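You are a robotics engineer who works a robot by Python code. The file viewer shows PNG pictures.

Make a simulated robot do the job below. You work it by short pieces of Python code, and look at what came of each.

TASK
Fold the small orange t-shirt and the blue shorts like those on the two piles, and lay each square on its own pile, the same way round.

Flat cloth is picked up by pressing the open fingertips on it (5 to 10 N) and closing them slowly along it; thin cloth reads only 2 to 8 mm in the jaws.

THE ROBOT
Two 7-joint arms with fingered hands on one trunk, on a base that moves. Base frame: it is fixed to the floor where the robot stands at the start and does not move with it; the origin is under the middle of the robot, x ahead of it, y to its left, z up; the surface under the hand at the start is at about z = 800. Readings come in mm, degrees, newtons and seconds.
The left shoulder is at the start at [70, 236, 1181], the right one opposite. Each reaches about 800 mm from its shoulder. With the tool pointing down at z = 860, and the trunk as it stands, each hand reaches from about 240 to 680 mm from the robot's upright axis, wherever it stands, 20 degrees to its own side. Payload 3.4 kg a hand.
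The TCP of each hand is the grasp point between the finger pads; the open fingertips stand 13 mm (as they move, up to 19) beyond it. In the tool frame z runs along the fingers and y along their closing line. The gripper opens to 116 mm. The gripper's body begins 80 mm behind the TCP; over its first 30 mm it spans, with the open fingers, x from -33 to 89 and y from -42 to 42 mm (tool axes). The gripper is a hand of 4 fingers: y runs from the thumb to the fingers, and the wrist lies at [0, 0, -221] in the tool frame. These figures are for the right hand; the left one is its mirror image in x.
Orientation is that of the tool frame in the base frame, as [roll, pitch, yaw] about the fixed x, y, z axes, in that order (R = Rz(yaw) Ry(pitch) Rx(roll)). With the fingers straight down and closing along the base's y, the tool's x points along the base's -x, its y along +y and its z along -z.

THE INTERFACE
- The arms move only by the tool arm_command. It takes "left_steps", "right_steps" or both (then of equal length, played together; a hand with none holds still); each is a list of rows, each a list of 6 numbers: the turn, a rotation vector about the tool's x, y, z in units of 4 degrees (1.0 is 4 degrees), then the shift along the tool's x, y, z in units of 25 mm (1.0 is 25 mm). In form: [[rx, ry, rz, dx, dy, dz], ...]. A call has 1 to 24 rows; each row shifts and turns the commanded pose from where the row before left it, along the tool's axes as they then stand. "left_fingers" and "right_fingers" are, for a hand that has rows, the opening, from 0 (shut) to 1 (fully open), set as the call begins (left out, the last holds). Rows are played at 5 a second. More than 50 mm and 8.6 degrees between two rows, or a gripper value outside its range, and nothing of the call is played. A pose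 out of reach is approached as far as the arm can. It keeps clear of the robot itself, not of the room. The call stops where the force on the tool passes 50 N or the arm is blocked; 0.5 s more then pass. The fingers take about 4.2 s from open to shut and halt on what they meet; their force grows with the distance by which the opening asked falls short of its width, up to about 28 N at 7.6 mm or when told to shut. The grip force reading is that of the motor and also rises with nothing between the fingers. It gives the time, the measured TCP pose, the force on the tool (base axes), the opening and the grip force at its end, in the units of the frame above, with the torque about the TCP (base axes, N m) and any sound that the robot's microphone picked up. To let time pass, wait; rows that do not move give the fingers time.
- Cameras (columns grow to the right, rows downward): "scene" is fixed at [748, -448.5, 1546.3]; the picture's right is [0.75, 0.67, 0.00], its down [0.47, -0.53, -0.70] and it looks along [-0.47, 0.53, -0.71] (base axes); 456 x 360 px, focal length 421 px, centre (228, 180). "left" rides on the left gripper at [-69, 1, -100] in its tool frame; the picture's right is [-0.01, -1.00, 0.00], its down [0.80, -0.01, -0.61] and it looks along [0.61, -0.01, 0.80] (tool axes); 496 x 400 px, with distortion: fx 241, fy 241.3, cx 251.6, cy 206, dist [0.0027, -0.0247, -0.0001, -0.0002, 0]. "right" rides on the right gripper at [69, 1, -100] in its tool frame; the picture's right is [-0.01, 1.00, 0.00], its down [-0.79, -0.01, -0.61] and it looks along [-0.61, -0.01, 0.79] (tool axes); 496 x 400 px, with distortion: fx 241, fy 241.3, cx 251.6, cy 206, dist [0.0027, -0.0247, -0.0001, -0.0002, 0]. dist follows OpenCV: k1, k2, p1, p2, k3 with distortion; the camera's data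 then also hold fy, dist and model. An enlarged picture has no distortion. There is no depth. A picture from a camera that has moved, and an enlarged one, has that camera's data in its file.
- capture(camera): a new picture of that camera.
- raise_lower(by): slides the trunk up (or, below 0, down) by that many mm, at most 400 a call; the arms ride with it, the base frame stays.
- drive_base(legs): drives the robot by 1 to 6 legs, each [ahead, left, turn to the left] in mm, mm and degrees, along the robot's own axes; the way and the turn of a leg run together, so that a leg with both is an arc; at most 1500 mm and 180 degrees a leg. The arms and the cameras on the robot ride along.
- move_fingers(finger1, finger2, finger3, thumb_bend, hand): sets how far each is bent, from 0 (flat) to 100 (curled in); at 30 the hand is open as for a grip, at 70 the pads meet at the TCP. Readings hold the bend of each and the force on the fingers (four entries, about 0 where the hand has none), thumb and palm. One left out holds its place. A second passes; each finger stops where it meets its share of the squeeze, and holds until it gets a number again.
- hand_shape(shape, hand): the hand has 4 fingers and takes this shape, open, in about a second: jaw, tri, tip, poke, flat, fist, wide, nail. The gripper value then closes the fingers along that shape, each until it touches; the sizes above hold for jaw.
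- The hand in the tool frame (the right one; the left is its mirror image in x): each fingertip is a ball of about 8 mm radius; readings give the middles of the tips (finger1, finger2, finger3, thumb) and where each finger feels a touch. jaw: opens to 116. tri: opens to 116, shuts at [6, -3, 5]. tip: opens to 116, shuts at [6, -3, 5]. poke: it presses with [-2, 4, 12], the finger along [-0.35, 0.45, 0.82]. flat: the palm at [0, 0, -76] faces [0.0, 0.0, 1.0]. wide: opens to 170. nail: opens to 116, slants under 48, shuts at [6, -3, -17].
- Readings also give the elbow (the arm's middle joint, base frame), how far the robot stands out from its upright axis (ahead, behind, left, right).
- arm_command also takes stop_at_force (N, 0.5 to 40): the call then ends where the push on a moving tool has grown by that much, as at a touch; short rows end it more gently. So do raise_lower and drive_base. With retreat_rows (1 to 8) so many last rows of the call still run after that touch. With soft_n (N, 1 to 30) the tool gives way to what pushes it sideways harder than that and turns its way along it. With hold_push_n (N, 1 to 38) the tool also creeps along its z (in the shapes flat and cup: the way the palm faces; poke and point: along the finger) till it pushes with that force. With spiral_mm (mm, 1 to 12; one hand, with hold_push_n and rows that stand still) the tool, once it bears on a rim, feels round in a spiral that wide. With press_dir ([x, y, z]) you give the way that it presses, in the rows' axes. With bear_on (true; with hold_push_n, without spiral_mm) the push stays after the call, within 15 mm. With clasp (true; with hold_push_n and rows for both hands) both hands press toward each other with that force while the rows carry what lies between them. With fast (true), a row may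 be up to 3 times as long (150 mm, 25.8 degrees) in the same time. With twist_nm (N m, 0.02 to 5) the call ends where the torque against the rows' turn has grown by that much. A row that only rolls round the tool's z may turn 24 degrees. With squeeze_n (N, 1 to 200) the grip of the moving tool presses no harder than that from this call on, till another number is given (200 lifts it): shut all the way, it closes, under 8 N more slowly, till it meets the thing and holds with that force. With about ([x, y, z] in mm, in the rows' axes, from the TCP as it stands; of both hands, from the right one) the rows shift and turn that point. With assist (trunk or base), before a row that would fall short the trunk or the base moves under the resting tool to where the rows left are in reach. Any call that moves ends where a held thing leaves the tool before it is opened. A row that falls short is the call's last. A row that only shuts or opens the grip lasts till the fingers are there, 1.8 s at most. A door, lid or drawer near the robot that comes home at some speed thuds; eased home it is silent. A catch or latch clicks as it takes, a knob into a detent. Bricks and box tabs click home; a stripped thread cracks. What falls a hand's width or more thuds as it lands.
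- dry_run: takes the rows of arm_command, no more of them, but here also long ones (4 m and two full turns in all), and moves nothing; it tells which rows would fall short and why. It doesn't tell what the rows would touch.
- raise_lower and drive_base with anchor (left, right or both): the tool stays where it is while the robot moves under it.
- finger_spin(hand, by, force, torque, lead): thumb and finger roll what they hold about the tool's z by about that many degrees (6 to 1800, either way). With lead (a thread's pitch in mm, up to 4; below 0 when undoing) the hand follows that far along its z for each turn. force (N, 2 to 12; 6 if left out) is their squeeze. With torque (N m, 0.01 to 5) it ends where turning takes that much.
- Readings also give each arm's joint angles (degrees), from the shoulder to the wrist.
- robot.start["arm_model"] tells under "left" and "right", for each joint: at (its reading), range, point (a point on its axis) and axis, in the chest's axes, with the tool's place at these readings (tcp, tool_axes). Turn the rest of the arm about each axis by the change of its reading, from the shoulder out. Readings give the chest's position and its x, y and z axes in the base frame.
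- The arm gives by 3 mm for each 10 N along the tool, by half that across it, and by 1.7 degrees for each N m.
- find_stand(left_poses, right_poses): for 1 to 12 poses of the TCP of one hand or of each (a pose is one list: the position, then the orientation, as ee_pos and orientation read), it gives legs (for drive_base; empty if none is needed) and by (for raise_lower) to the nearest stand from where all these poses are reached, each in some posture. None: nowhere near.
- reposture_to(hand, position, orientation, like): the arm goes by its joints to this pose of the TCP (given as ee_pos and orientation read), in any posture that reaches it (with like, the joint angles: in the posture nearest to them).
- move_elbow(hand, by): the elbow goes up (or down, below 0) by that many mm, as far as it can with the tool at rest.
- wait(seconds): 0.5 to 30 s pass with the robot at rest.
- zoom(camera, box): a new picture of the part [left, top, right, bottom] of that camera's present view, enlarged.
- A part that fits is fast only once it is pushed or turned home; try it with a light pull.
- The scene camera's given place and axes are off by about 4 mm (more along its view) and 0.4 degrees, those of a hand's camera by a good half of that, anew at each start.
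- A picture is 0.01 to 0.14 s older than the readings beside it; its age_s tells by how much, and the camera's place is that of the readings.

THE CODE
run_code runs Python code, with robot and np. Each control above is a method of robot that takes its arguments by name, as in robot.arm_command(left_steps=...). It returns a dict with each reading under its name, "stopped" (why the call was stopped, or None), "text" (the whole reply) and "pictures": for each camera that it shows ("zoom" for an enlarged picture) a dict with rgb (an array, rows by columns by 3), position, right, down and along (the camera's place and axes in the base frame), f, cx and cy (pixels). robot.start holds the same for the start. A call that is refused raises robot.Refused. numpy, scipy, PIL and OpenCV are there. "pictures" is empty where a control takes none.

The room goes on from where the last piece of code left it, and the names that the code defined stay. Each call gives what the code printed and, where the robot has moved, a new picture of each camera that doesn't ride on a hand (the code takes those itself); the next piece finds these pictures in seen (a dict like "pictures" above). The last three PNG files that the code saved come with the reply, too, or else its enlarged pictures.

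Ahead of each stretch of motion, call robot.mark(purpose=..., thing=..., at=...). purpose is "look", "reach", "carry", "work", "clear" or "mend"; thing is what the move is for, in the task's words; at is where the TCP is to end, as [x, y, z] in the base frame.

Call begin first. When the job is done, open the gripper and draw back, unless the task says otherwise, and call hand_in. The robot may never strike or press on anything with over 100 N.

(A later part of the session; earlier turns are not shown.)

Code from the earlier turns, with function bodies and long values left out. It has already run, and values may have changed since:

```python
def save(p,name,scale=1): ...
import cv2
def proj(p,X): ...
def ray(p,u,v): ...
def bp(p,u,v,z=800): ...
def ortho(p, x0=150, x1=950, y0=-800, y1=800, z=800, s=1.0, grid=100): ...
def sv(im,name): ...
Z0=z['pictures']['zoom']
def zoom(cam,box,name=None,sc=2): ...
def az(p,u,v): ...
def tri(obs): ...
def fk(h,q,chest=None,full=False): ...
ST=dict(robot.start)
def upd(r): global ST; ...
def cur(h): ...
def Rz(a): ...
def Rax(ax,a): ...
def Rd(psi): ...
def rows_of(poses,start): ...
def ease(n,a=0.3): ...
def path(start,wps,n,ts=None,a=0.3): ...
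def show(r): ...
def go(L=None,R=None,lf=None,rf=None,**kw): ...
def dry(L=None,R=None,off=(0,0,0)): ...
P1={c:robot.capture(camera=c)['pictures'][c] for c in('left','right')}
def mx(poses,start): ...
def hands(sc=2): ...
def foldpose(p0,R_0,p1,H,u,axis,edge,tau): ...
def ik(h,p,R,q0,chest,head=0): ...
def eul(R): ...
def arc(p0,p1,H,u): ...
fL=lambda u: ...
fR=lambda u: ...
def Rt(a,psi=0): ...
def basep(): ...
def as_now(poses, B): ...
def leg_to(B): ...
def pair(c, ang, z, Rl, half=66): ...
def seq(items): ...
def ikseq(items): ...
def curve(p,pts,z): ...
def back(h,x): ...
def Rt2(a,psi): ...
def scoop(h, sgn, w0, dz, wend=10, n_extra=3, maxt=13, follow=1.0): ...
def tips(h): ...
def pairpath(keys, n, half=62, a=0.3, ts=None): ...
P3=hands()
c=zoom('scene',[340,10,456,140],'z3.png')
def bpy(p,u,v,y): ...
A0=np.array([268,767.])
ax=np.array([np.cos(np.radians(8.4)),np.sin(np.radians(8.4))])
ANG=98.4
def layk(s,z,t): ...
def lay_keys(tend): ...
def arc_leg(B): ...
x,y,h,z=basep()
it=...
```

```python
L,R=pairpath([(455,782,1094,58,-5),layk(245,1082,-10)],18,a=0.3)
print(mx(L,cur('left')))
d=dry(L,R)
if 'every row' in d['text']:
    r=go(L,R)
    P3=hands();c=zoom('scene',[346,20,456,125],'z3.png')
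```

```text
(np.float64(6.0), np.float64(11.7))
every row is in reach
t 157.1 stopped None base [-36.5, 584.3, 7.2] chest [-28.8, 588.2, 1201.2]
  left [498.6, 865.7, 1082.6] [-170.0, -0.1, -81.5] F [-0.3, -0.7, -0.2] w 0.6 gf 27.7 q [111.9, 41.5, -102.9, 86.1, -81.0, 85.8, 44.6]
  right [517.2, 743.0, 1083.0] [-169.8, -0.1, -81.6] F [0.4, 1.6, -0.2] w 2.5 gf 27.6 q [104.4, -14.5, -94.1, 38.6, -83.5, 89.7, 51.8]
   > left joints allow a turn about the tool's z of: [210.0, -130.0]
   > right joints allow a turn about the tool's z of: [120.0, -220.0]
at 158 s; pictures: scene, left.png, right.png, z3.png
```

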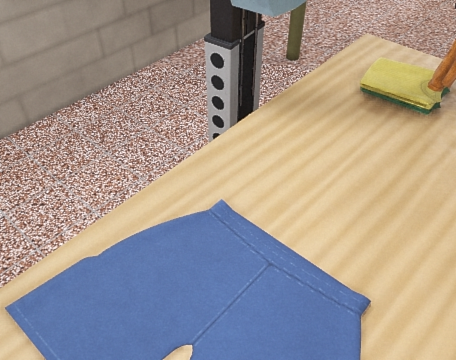

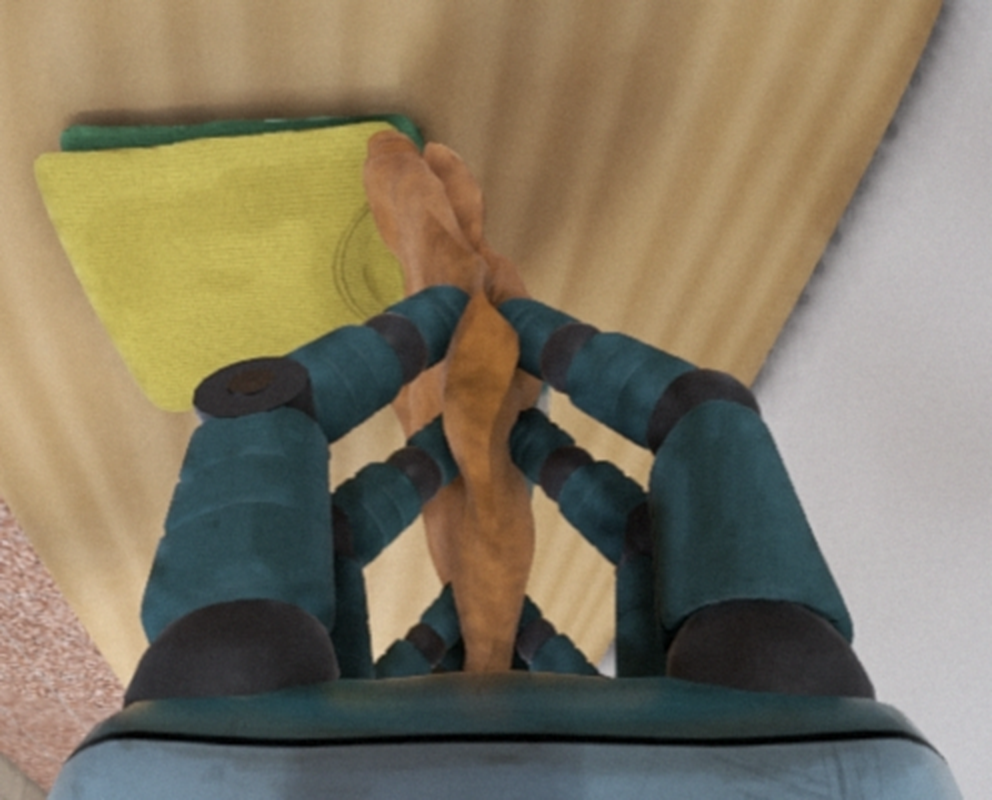

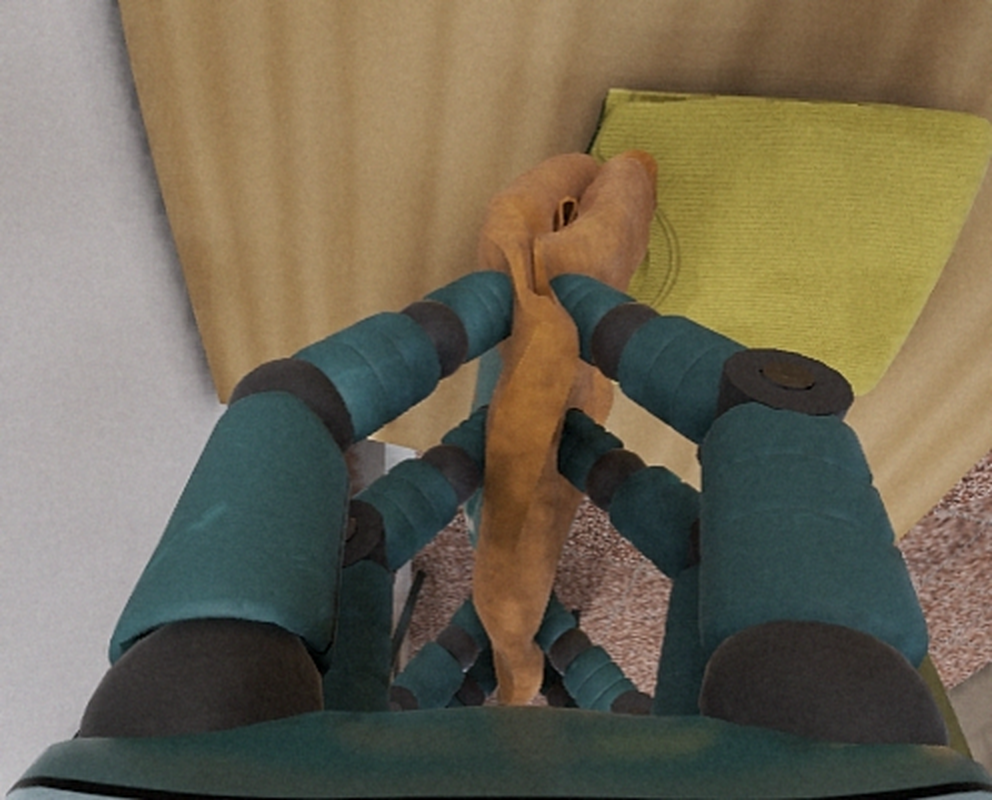

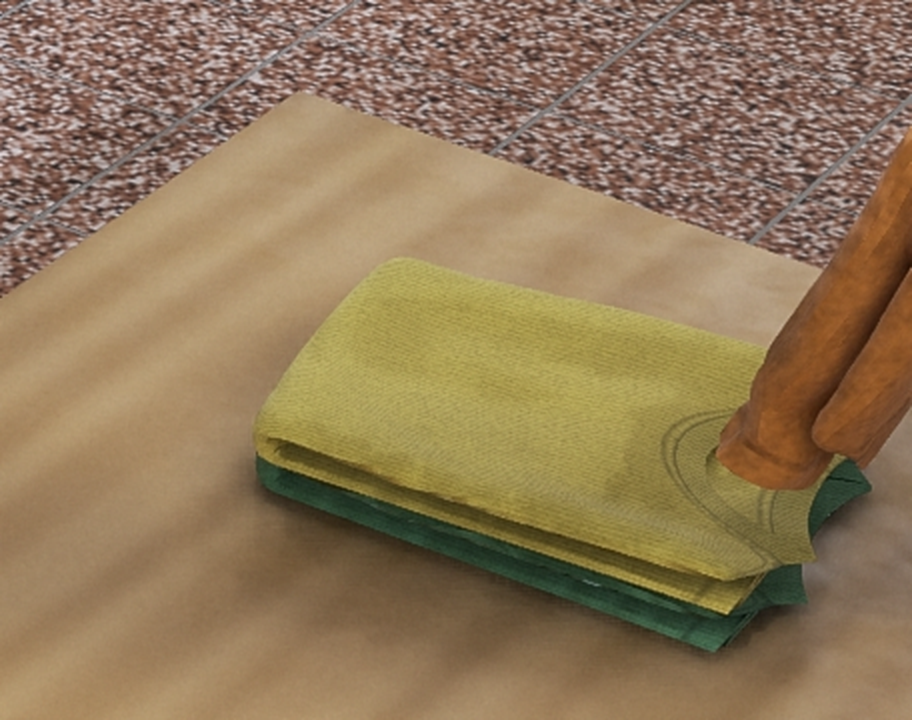

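```python
def sl(X):
    d=np.array(X[:2])-A0;return np.array([d@ax,d@[-ax[1],ax[0]],X[2]])
X,e=tri([(P3['right'],648/2,155/2),(c,722/2,450/2)]);print('hem R',sl(X),e)
X,e=tri([(P3['right'],578/2,154/2),(c,825/2,445/2)]);print('shoulder R',sl(X),e)
for z in(860,875,890):
    print(z,'hem L',sl(bp(P3['left'],385/2,132/2,z)),'sh L',sl(bp(P3['left'],437/2,143/2,z)),'hem R',sl(bp(P3['right'],635/2,151/2,z)),'shR',sl(bp(P3['right'],575/2,154/2,z)))
print('pile L side',[sl(bp(P3['left'],u/2,v/2,830)) for u,v in[(36,160),(200,143),(385,122)]])
print('pile R side',[sl(bp(P3['right'],u/2,v/2,828)) for u,v in[(610,90),(800,100),(985,118)]])
for l in(-90,-60,-30,0):
    d=ray(c,400,244);o=c['position'];n=np.array([-ax[1],ax[0],0]);t=(l-(o[:2]-A0)@n[:2])/(d@n);print(l,sl(o+d*t))
```

```text
hem R [201.6 -81.  877.5] [array([-2.2, -0. ]), array([-2.8, -1.1])]
shoulder R [238.6 -83.1 893.6] [array([-1.8,  0.1]), array([-2.5, -0.6])]
860 hem L [213.6  92.6 860. ] sh L [242.7  86.5 860. ] hem R [205.4 -80.2 860. ] shR [239.9 -77.9 860. ]
875 hem L [214.1  94.6 875. ] sh L [241.9  88.7 875. ] hem R [206.3 -82.5 875. ] shR [239.2 -80.3 875. ]
890 hem L [214.7  96.5 890. ] sh L [241.1  90.9 890. ] hem R [207.2 -84.7 890. ] shR [238.4 -82.7 890. ]
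pile L side [array([  6.8,  82. , 830. ]), array([102.8,  85.6, 830. ]), array([213.2,  94.2, 830. ])]
pile R side [array([ 223. , -108.1,  828. ]), array([ 113.5, -104.8,  828. ]), array([   7.7, -102.4,  828. ])]
-90 [238.4 -90.  876.1]
-60 [236.9 -60.  859.1]
-30 [235.4 -30.  842.1]
0 [233.9  -0.  825.1]
at 158 s; pictures: none, as the robot has not moved
```

```python
lat=np.array([-ax[1],ax[0]])
def layk(s,z,t,l=0): p=A0+ax*s+lat*l;return (p[0],p[1],z,ANG,t)
K=[layk(258,1072,-10,-8),layk(250,1057,-10,-11),layk(222,1049,-11,-11),layk(180,1043,-12,-10),layk(130,1022,-13,-9),layk(98,1000,-14,-8)]
L,R=pairpath(K,16,a=0.25)
d=dry(L,R)
if 'every row' in d['text']:
    r=go(L,R)
    P3=hands();c=zoom('scene',[346,20,456,125],'z3.png')
```

```text
every row is in reach
t 162.2 stopped None base [-36.5, 584.3, 7.2] chest [-29.9, 587.9, 1201.0]
  left [356.6, 834.8, 1000.1] [-165.7, -0.1, -81.8] F [-0.1, -0.9, -0.2] w 0.6 gf 27.6 q [111.2, 61.6, -109.1, 131.1, -96.4, 78.2, 70.6]
  right [375.2, 711.2, 1000.1] [-166.2, -0.2, -81.6] F [0.7, 1.3, 0.5] w 2.5 gf 28.2 q [103.3, 4.4, -99.2, 96.9, -91.7, 80.8, 91.4]
   > left joints allow a turn about the tool's z of: [240.0, -100.0]
   > right joints allow a turn about the tool's z of: [80.0, -260.0]
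at 162 s; pictures: scene, left.png, right.png, z3.png
```

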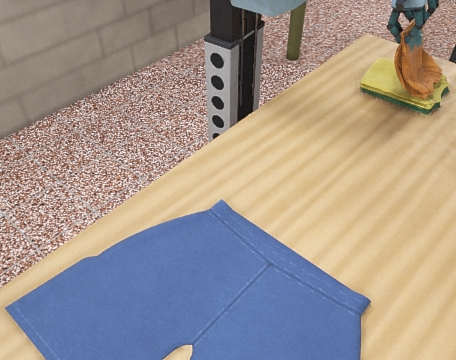

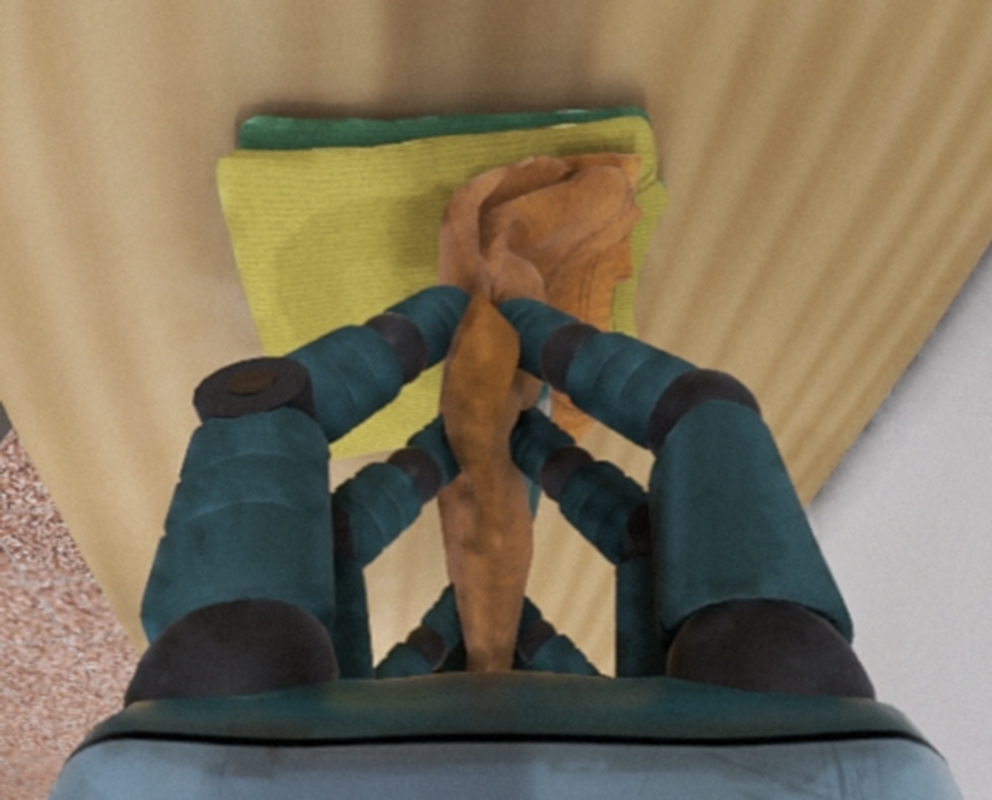

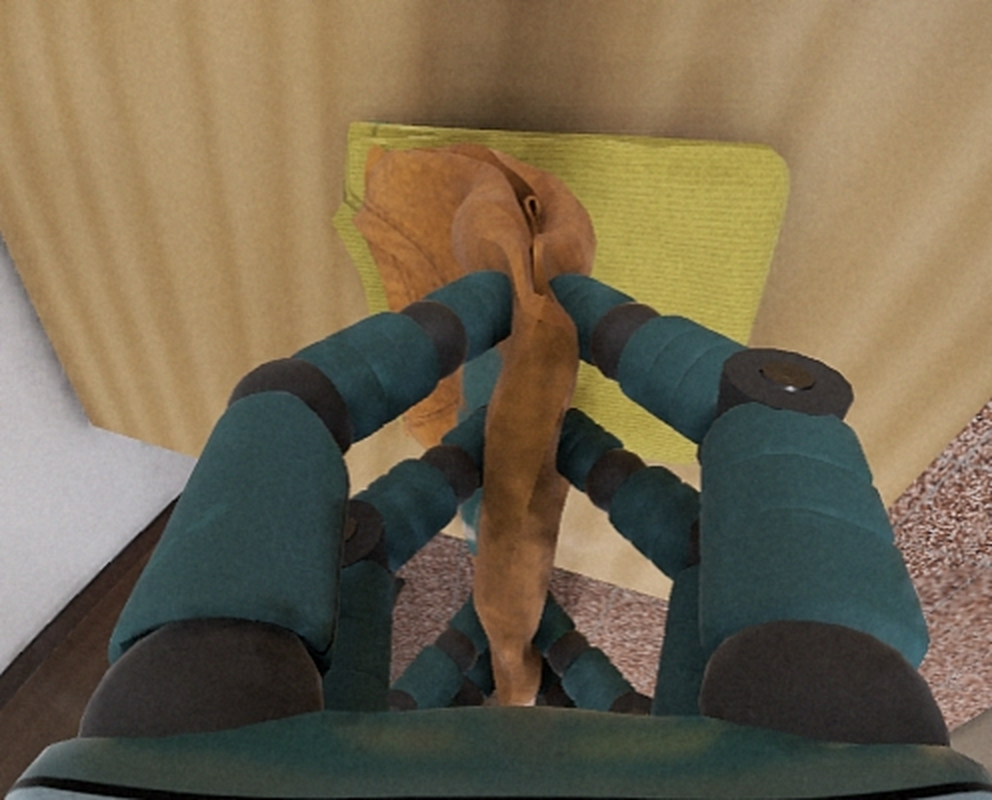

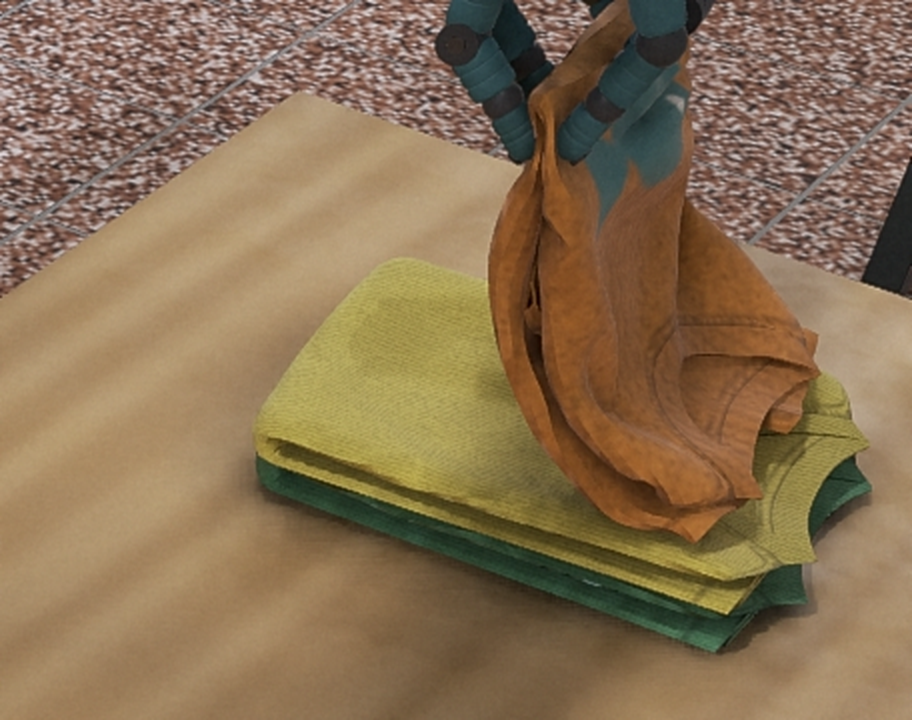

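```python
X,e=tri([(P3['right'],373/2,146/2),(c,694/2,541/2)]);print('hem R',sl(X),e)
X,e=tri([(P3['right'],352/2,221/2),(c,760/2,497/2)]);print('collar R',sl(X),e)
X,e=tri([(P3['left'],639/2,156/2),(c,818/2,335/2)]);print('hem L',sl(X),e)
X,e=tri([(P3['left'],641/2,211/2),(c,819/2,373/2)]);print('collar L',sl(X),e)
X,e=tri([(P3['right'],350/2,123/2),(c,729/2,612/2)]);print('yellow hem R',sl(X),e)
X,e=tri([(P3['right'],332/2,219/2),(c,814/2,561/2)]);print('yellow collar R',sl(X),e)
X,e=tri([(P3['left'],668/2,200/2),(c,869/2,447/2)]);print('yellow collar L',sl(X),e)
print('yellow fold corners',sl(bp(P3['left'],218/2,160/2,828)),sl(bp(P3['right'],785/2,160/2,828)))
```

```text
hem R [206.8 -99.5 843. ] [array([-1.4,  0.7]), array([-2.1,  0.5])]
collar R [222.5 -63.2 850.4] [array([-1.3,  0.7]), array([-1.9,  0.7])]
hem L [209.1  79.7 853.5] [array([ 3.2, -0.8]), array([-3.8,  0.8])]
collar L [217.2  51.9 850.5] [array([ 3.1, -0.6]), array([-4. ,  0.7])]
yellow hem R [ 230.7 -107.   820.3] [array([-1.5,  0.7]), array([-2.3,  0.6])]
yellow collar R [251.8 -55.5 824.2] [array([-1.3,  0.7]), array([-2.2,  0.9])]
yellow collar L [249.   49.6 824.1] [array([ 2.7, -0.6]), array([-3.8,  0.8])]
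yellow fold corners [  6.7  81.  828. ] [  5.9 -98.2 828. ]
at 162 s; pictures: none, as the robot has not moved
```

```python
robot.mark(purpose='carry',thing='orange t-shirt to its pile',at=[288,828,872])
K=[layk(160,1040,-13,-8),layk(215,1068,-12,-9),layk(246,1070,-11,-9)]
L,R=pairpath(K,9,a=0.3)
d=dry(L,R)
if 'every row' in d['text']:
    r=go(L,R)
    K=[layk(240,1056,-11,-9),layk(214,1041,-12,-9),layk(172,1022,-13,-9),layk(122,988,-14,-8)]
    L,R=pairpath(K,11,a=0.3)
    r=go(L,R)
    P3=hands();c=zoom('scene',[346,20,456,125],'z3.png')
```

```text
every row is in reach
t 164.5 stopped None base [-36.5, 584.3, 7.2] chest [-28.8, 587.9, 1201.3]
  left [504.9, 855.2, 1069.1] [-169.1, 0.1, -81.6] F [-0.9, -0.7, -0.2] w 0.6 gf 28.2 q [110.2, 40.1, -102.9, 86.3, -82.9, 83.8, 46.2]
  right [522.0, 733.0, 1070.3] [-168.7, 0.1, -81.6] F [-0.5, 1.0, -0.6] w 2.5 gf 27.6 q [103.2, -10.2, -94.5, 45.4, -85.2, 87.5, 54.2]
   > left joints allow a turn about the tool's z of: [210.0, -130.0]
   > right joints allow a turn about the tool's z of: [120.0, -220.0]
t 167.3 stopped None base [-36.5, 584.3, 7.2] chest [-29.7, 588.0, 1200.4]
  left [380.5, 838.0, 988.3] [-166.2, -0.1, -81.5] F [-0.3, -1.4, 0.2] w 0.6 gf 27.5 q [109.0, 58.6, -109.6, 125.2, -97.0, 76.3, 68.3]
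  right [398.1, 714.9, 988.0] [-166.2, -0.1, -81.7] F [0.4, 1.3, -0.4] w 2.5 gf 28.2 q [101.2, 3.7, -100.0, 92.0, -93.1, 79.7, 87.7]
   > left joints allow a turn about the tool's z of: [240.0, -100.0]
   > right joints allow a turn about the tool's z of: [80.0, -260.0]
at 169 s; pictures: scene, left.png, right.png, z3.png
```

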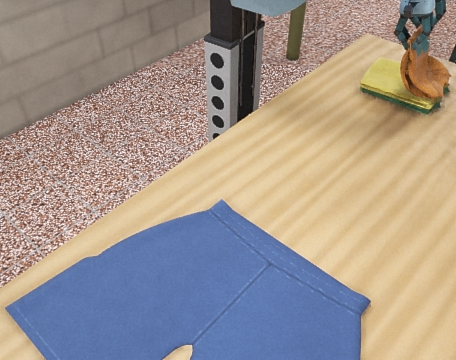

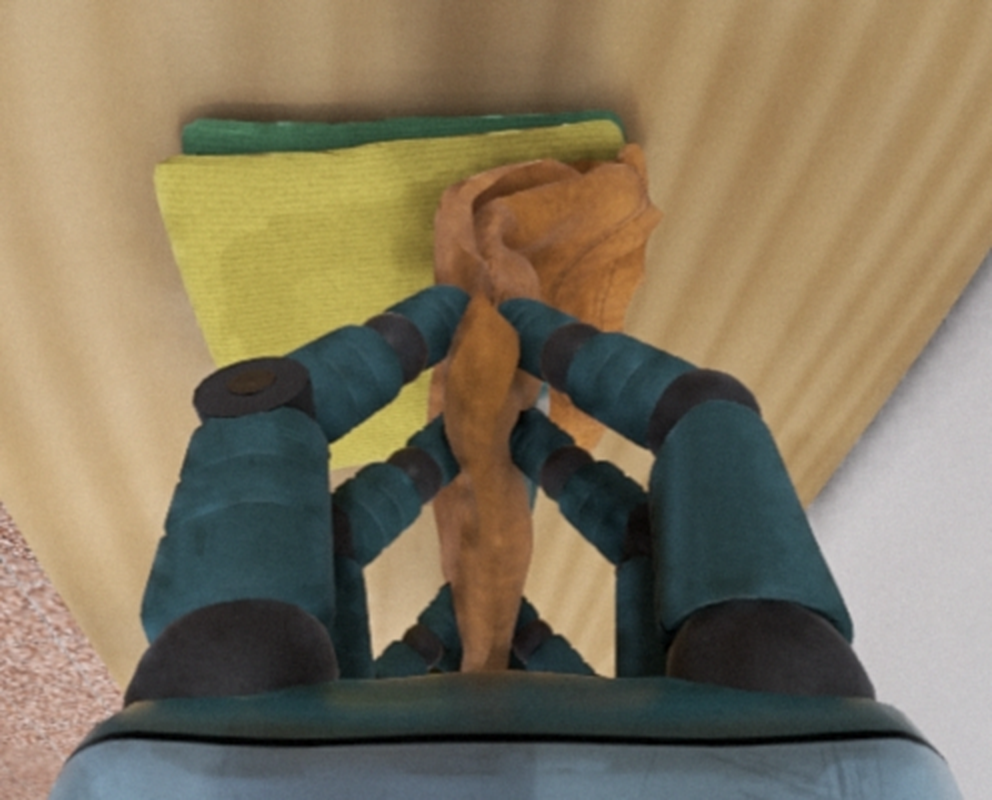

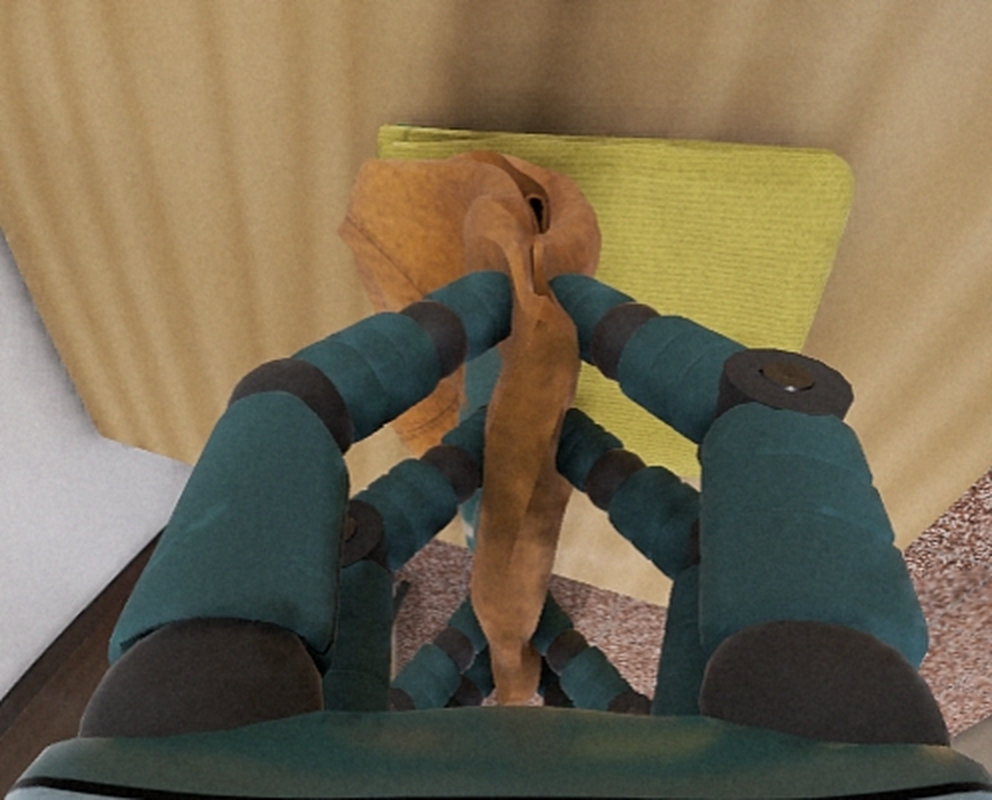

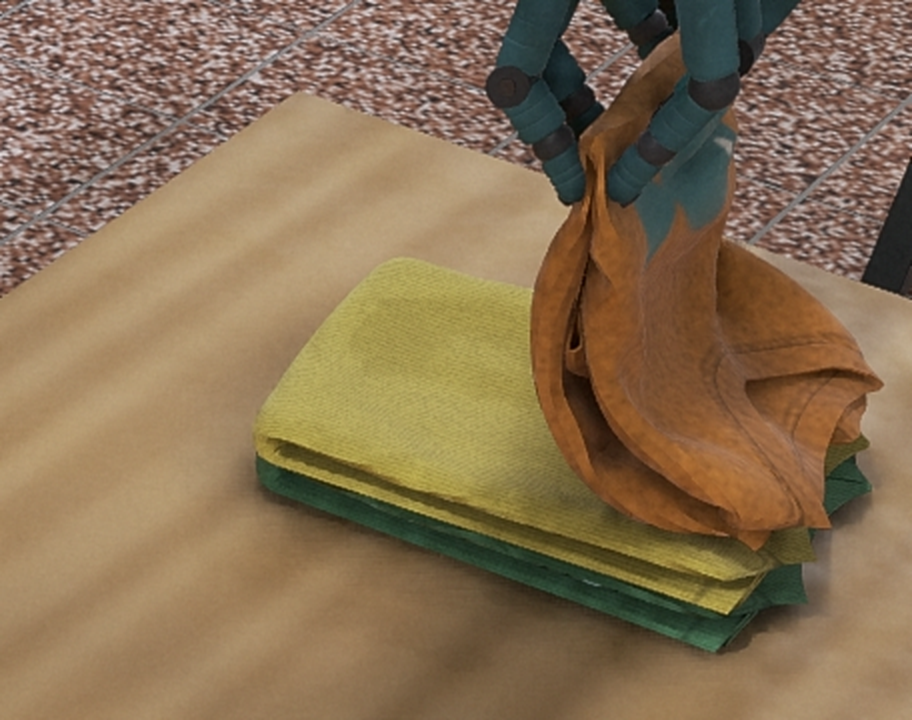

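```python
X,e=tri([(P3['right'],338/2,232/2),(c,830/2,527/2)]);print('collar R',sl(X),e)
X,e=tri([(P3['left'],661/2,215/2),(c,884/2,387/2)]);print('collar L',sl(X),e)
for te in(-20,-17,-14,-10):
    K=[layk(80,950,-14,-8),layk(48,908,(te-14)/2,-7),layk(32,876,te,-6)]
    L,R=pairpath(K,11,a=0.3)
    d=dry(L,R)
    if 'every row' in d['text']: break
if 'every row' in d['text']:
    r=go(L,R)
    P3=hands();c=zoom('scene',[346,30,456,125],'z3.png')
```

```text
collar R [252.7 -58.2 843.6] [array([-1.2,  0.7]), array([-1.8,  0.7])]
collar L [244.5  53.5 851.6] [array([ 3.3, -0.6]), array([-4.2,  0.9])]
every row is in reach
t 171.7 stopped None base [-36.5, 584.3, 7.2] chest [-30.4, 587.9, 1203.4]
  left [291.4, 827.1, 876.1] [-160.3, 0.1, -81.7] F [0.0, -1.3, 1.9] w 0.6 gf 27.8 q [94.9, 64.0, -125.1, 142.9, -135.2, 69.5, 91.0]
  right [309.6, 705.1, 876.9] [-159.9, 0.2, -81.6] F [1.1, 1.4, -0.2] w 2.5 gf 28.3 q [94.2, -2.6, -113.9, 107.3, -113.4, 73.1, 115.6]
   > left joints allow a turn about the tool's z of: [270.0, -90.0]
   > right joints allow a turn about the tool's z of: [90.0, -290.0]
at 173 s; pictures: scene, left.png, right.png, z3.png
```

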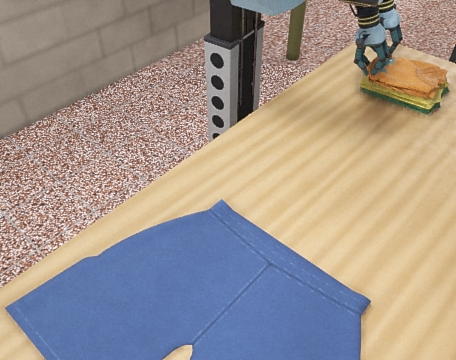

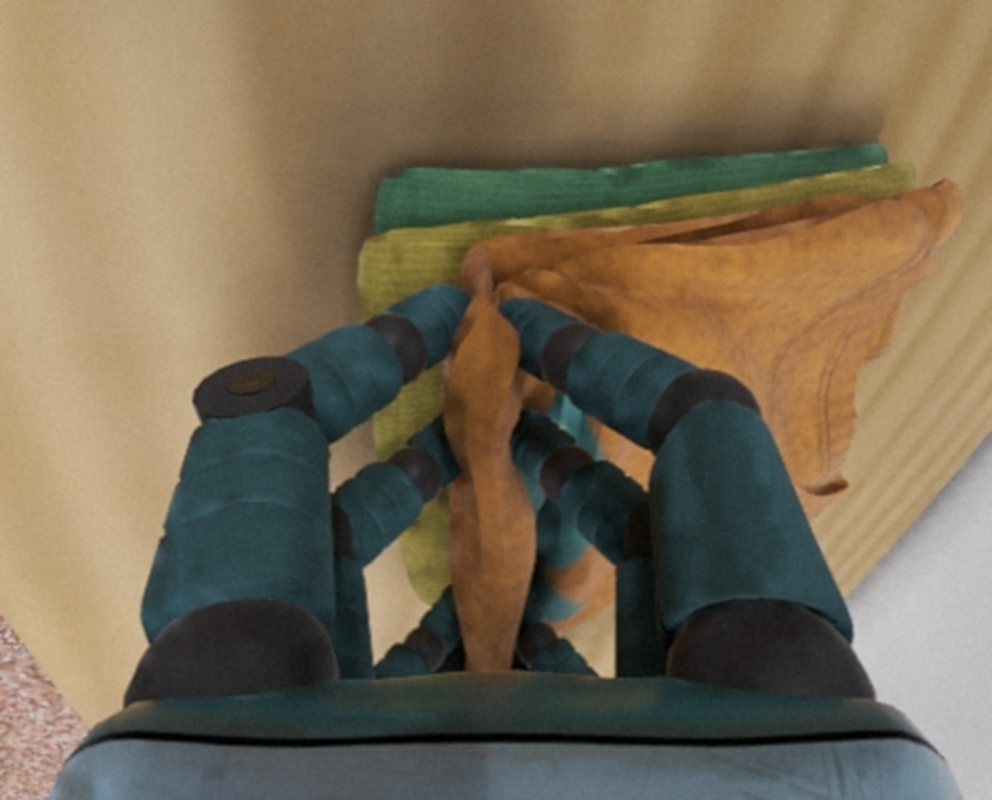

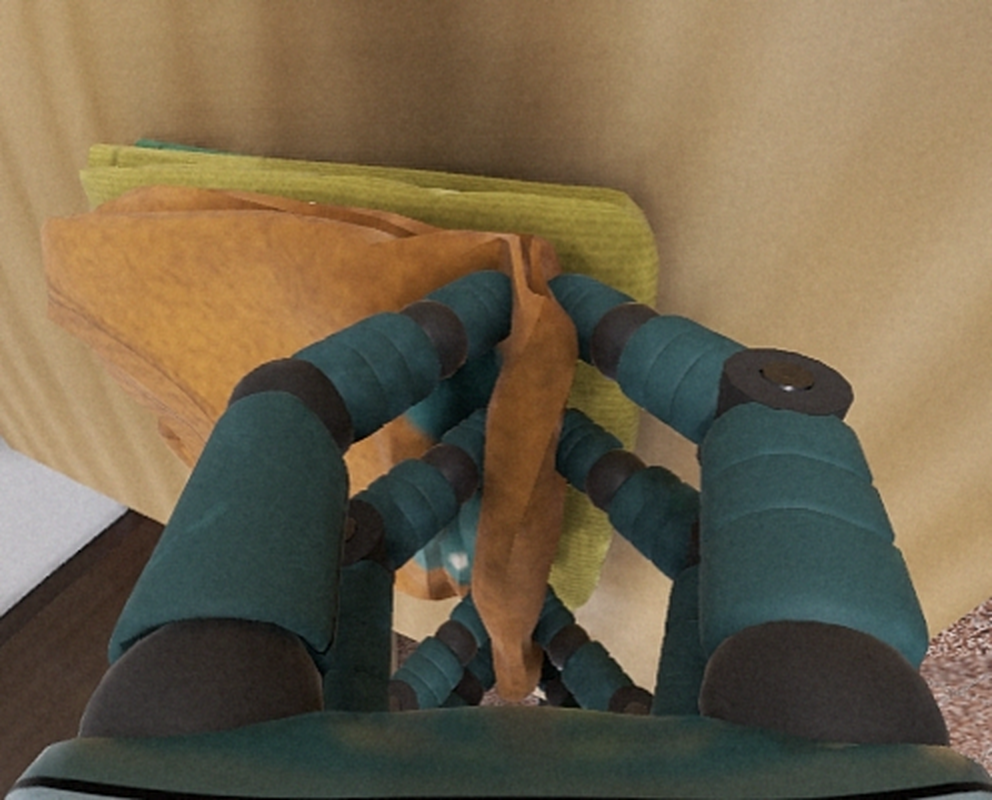

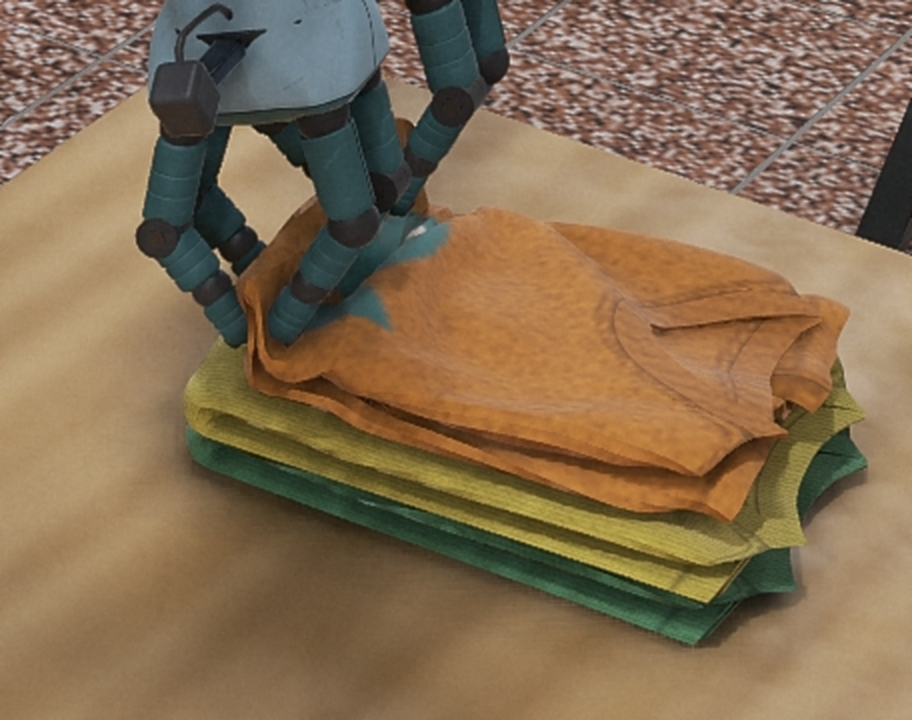

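```python
robot.mark(purpose='clear',thing='orange t-shirt',at=[245,818,930])
K=[layk(26,877,-15,-6),layk(8,880,-6,-6),layk(-14,881,2,-6),layk(-28,890,4,-6),layk(-28,935,4,-6)]
L,R=pairpath(K,16,a=0.12,ts=[0,.16,.42,.64,.78,1])
d=dry(L,R)
if 'every row' in d['text']:
    r=go(L,R,lf=40/116,rf=40/116)
    P3=hands();c=zoom('scene',[346,30,456,125],'z3.png')
```

```text
every row is in reach
t 176.9 stopped None base [-36.5, 584.3, 7.2] chest [-30.3, 588.0, 1203.3]
  left [231.9, 818.9, 934.0] [176.5, 0.1, -81.6] F [-0.6, 0.1, 0.4] w 41.5 gf 0.0 q [105.5, 66.2, -117.2, 142.7, -93.3, 78.1, 76.3]
  right [250.2, 695.6, 935.1] [175.9, 0.0, -81.5] F [-0.2, -0.7, -0.5] w 39.6 gf 0.0 q [93.4, 3.5, -100.7, 106.4, -85.6, 78.2, 100.4]
   > left joints allow a turn about the tool's z of: [240.0, -90.0]
   > right joints allow a turn about the tool's z of: [70.0, -270.0]
at 177 s; pictures: scene, left.png, right.png, z3.png
```

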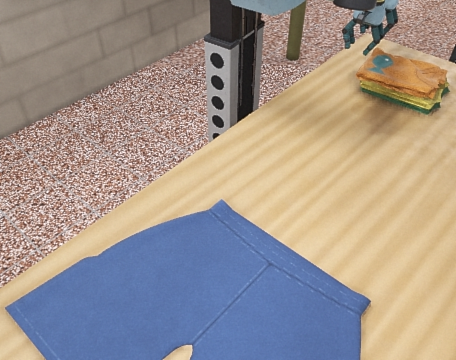

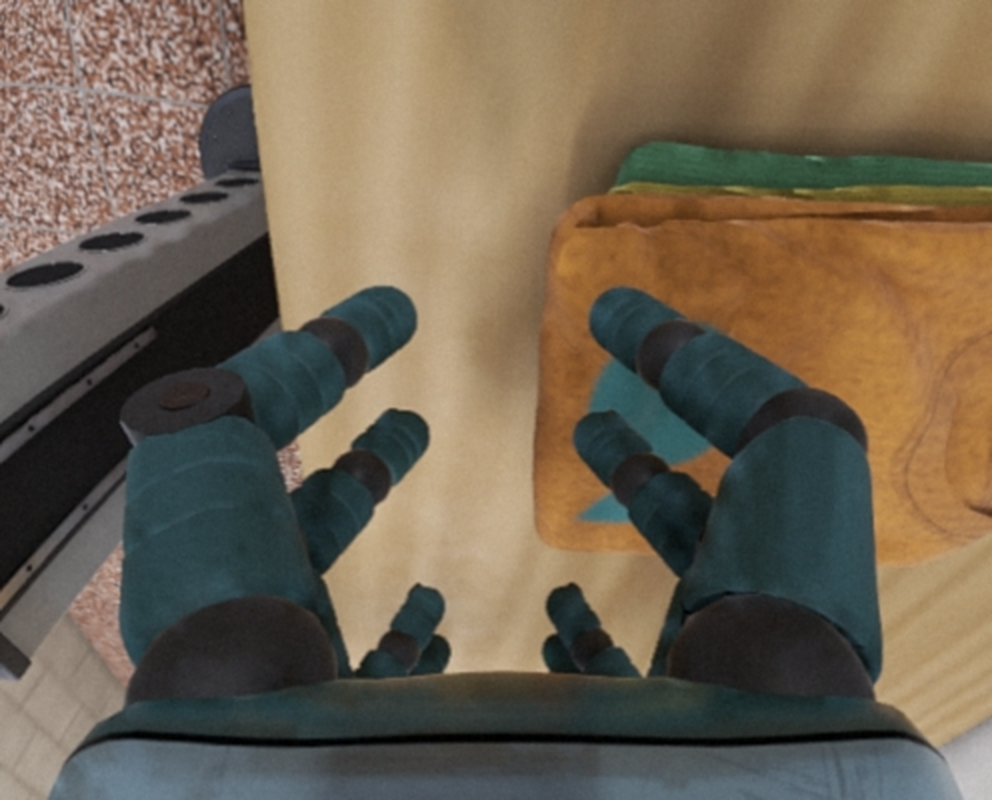

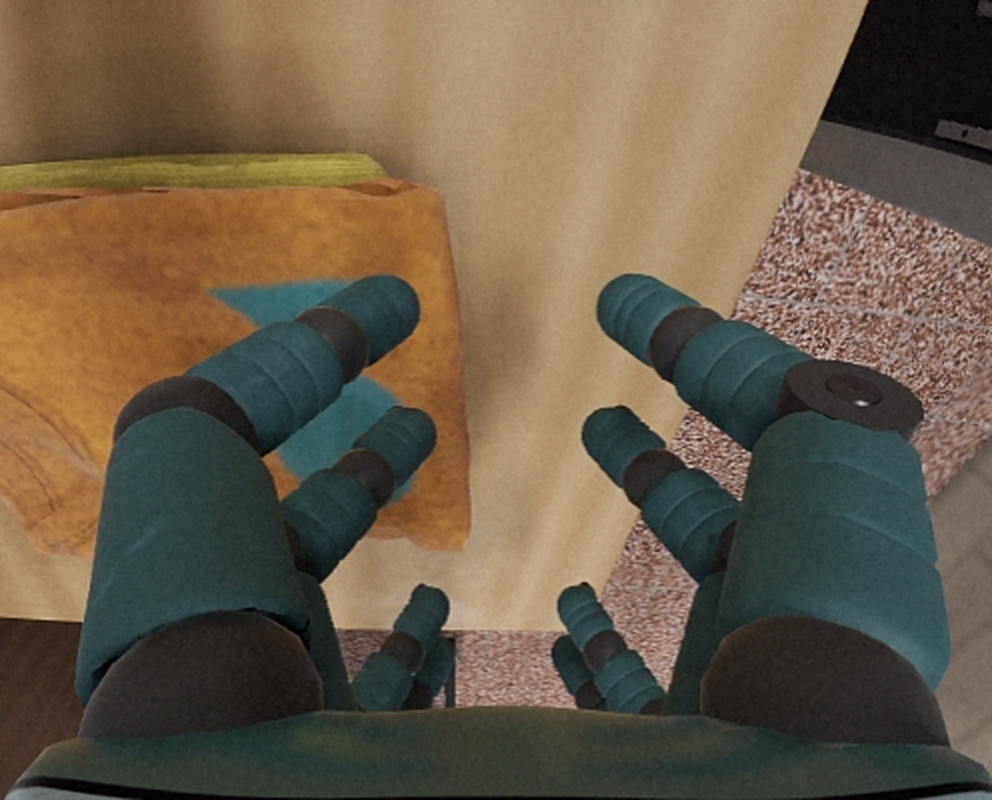

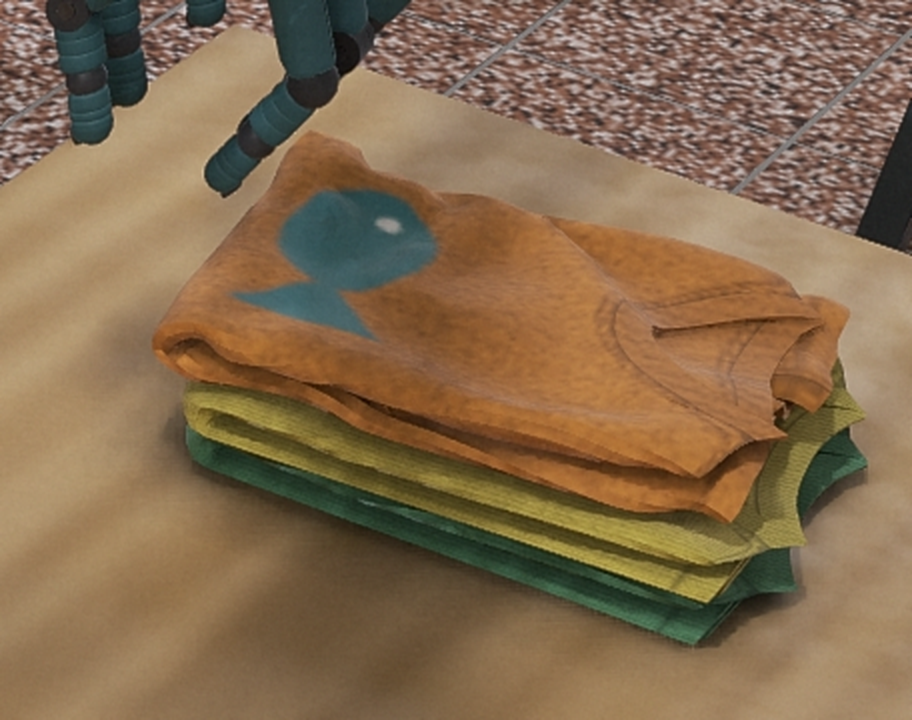

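```python
print(ST['time'])
a=zoom('left',[250,60,496,290],'z1.png');b=zoom('right',[0,60,250,290],'z2.png')
def trip(n,o):
    X,e=tri([(p,u/2,v/2) for p,u,v in o]);print(n,sl(X),e)
trip('fish eye',[(c,388,225),(P3['left'],0,0)]) if False else None
trip('tail R tip',[(c,373,338),(P3['right'],210,290)])
trip('tail near tip',[(c,233,296),(P3['left'],578,521)])
trip('fold L corner top',[(c,310,132),(P3['left'],556,228),(P3['right'],462,548)])
trip('fold R corner',[(c,155,335),(P3['right'],438,190)])
trip('neck V',[(c,652,330),(P3['left'],968,507)])
sv(ortho(c,220,560,640,930,z=855,s=2.2,grid=50),'z3.png')
```

```text
176.9
tail R tip [ 74.6 -66.9 862.7] [array([-1.2,  0.5]), array([-1.1,  0.9])]
tail near tip [ 13.1 -71.2 865.8] [array([-5.9, -1.5]), array([ 4.6, -0.6])]
fold L corner top [ -8.6  79.2 868.2] [array([-6. , -4.3]), array([ 8.7, -2.6]), array([-0.4, -2.5])]
fold R corner [ -7.3 -95.3 852. ] [array([-5.3, -0.2]), array([-5.4,  2.3])]
neck V [172.1 -31.2 882.3] [array([ 2.9, -1.3]), array([-3.1, -0.5])]
at 177 s; pictures: z1.png, z2.png, z3.png
```

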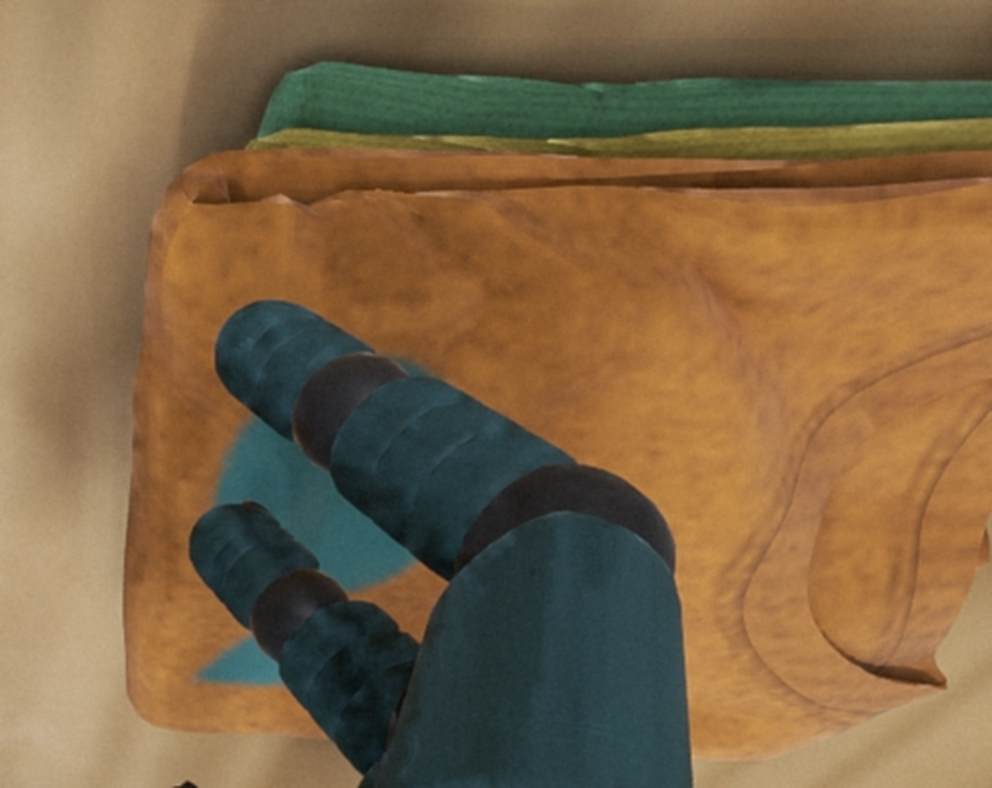

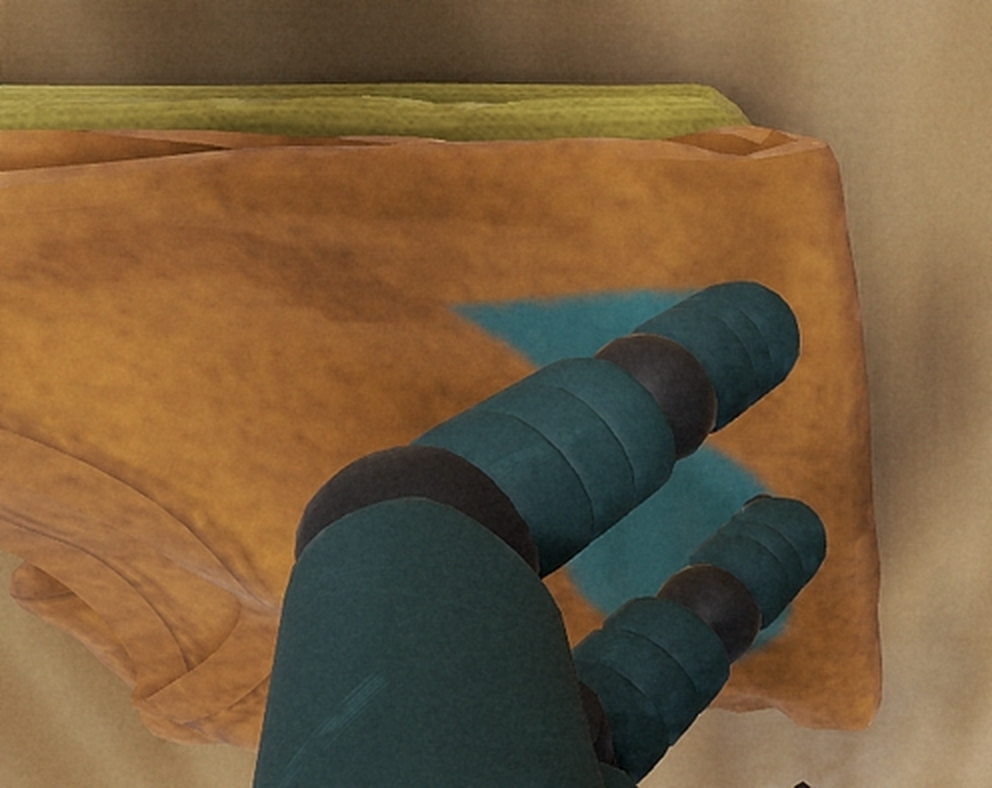

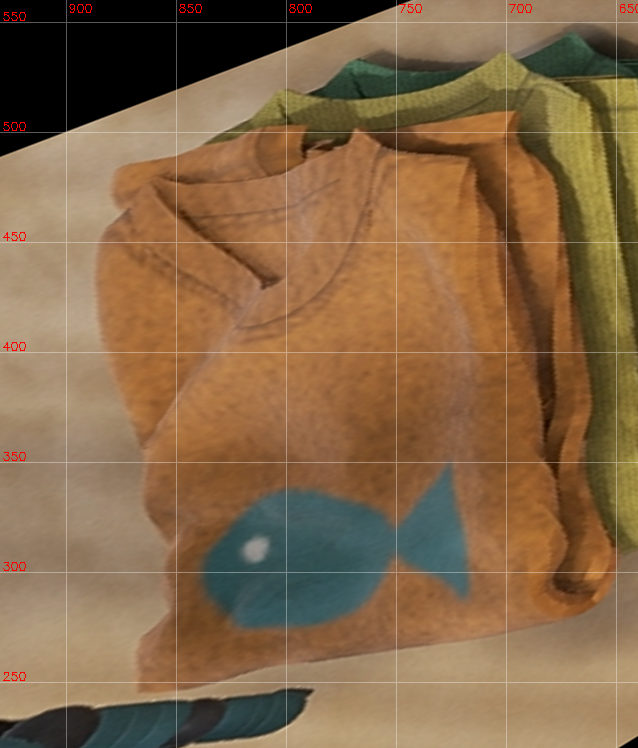

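```python
from scipy.ndimage import gaussian_filter, median_filter
def gray_ortho(p,x0,x1,y0,y1,z,s):
    ys=y1-(np.arange(int((y1-y0)*s))+.5)/s; xs=x1-(np.arange(int((x1-x0)*s))+.5)/s
    Yg,Xg=np.meshgrid(ys,xs)
    uv=np.nan_to_num(proj(p,np.stack([Xg,Yg,np.full_like(Xg,z)],-1)),nan=-100).astype(np.float32)-0.5
    g=np.log(np.asarray(p['rgb']).astype(np.float32).mean(2)+10)
    return cv2.remap(g,uv[...,0],uv[...,1],cv2.INTER_LINEAR,borderValue=float(g.mean()))
def sweep(p,q,box,zs,s=1.0,win=7,offs=((0,0),)):
    best=None
    for off in offs:
        q2=dict(q);q2['position']=np.array(q['position'])+[off[0],off[1],0]
        C=[]
        for z in zs:
            A=gray_ortho(p,*box,z,s);B=gray_ortho(q2,*box,z,s)
            A=gaussian_filter(A,1.0)-gaussian_filter(A,4);B=gaussian_filter(B,1.0)-gaussian_filter(B,4)
            C.append(gaussian_filter(A*B,win)/np.sqrt(gaussian_filter(A*A,win)*gaussian_filter(B*B,win)+1e-12))
        C=np.array(C);sc=np.mean(C.max(0))
        if best is None or sc>best[0]: best=(sc,off,C)
    return best[0],best[1],np.array(zs)[best[2].argmax(0)],best[2].max(0)
box=(240,520,670,900);zs=np.arange(830,896,1.5)
for nm,p in(('left',a),('right',b)):
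    sc,off,Hm,Q=sweep(p,c,box,zs,offs=[(dx,0) for dx in(-14,-12,-10,-8,-6,-4)])
    print(nm,sc,off)
    print('x\\y',list(range(880,679,-20)))
    for x in range(500,249,-20):
        print(x,' '.join(('%4d'%Hm[520-x,900-y] if Q[520-x,900-y]>0.5 else '   .') for y in range(880,679,-20)))
```

```text
left 0.296161 (-12, 0)
x\y [880, 860, 840, 820, 800, 780, 760, 740, 720, 700, 680]
500    .    .    .    .    .    .    .    .    .    .    .
480    .    .    .    .    .    .    .    .    .    .    .
460    .    .    .    .    .    .    .    .    .    .    .
440    .    .    .    .    .    .    .    .    .    .  866
420    .    .    .  851    .    .    .    .    .    .    .
400    .    .    .    .    .    .    .    .    .    .    .
380    .    .    .    .    .    .    .    .    .    .    .
360    .    .    .    .    .    .    .    .    .    .    .
340    .    .    .    .    .    .    .    .  836    .    .
320    .    .    .    .    .    .    .    .    .    .    .
300    .    .    .    .    .    .    .    .  873    .    .
280    .    .    .    .    .    .    .    .    .    .    .
260    .    .    .    .    .    .  857  857  857  861  860
right 0.33474207 (-6, 0)
x\y [880, 860, 840, 820, 800, 780, 760, 740, 720, 700, 680]
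500    .    .    .    .    .    .    .    .    .    .    .
480    .    .  857    .    .    .    .    .    .    .    .
460    .    .  857    .    .    .    .    .    .    .    .
440    .    .    .    .    .    .  887    .    .    .  834
420    .    .    .    .    .    .    .    .  845    .  833
400    .    .    .    .    .    .    .    .    .    .  833
380    .    .    .    .    .    .    .    .    .  846  833
360    .    .    .    .    .    .    .    .    .  846  833
340    .    .    .    .    .    .    .    .    .    .  857
320    .    .    .    .    .    .    .    .  855    .    .
300  846    .    .    .    .    .    .    .    .    .  864
280    .    .    .    .    .    .    .    .    .  876    .
260  851    .    .    .    .    .  845    .    .    .    .
at 177 s; pictures: none, as the robot has not moved
```

```python
trip('collar R tip',[(c,787,433),(a,945,685)])
trip('collar L tip',[(c,821,318),(b,135,692)])
trip('stitch V bottom',[(c,603,322),(a,722,590)])
trip('inner V',[(c,652,330),(a,808,590)])
trip('inner V r',[(c,652,330),(b,240,600)])
trip('tail tip',[(c,373,338),(b,447,307)])
c3=zoom('scene',[395,55,456,110],'z1.png');c4=zoom('scene',[352,42,412,100],'z2.png')
```

```text
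collar R tip [230.3 -55.9 866.7] [array([-3.4,  1.6]), array([6.5, 1.1])]
collar L tip [221.   58.  857.4] [array([-0.5,  0.6]), array([-0.6,  0.9])]
stitch V bottom [147.9 -19.6 869.6] [array([-4.6,  1.5]), array([8.5, 0.7])]
inner V [166.9 -17.  871. ] [array([-3.5,  1.3]), array([7. , 0.6])]
inner V r [166.5  18.1 857.1] [array([ 2.5, -2.8]), array([ 2.9, -4.3])]
tail tip [ 75.3 -67.8 863.8] [array([-0.3,  0.1]), array([-0.5,  0.4])]
at 177 s; pictures: z1.png, z2.png
```

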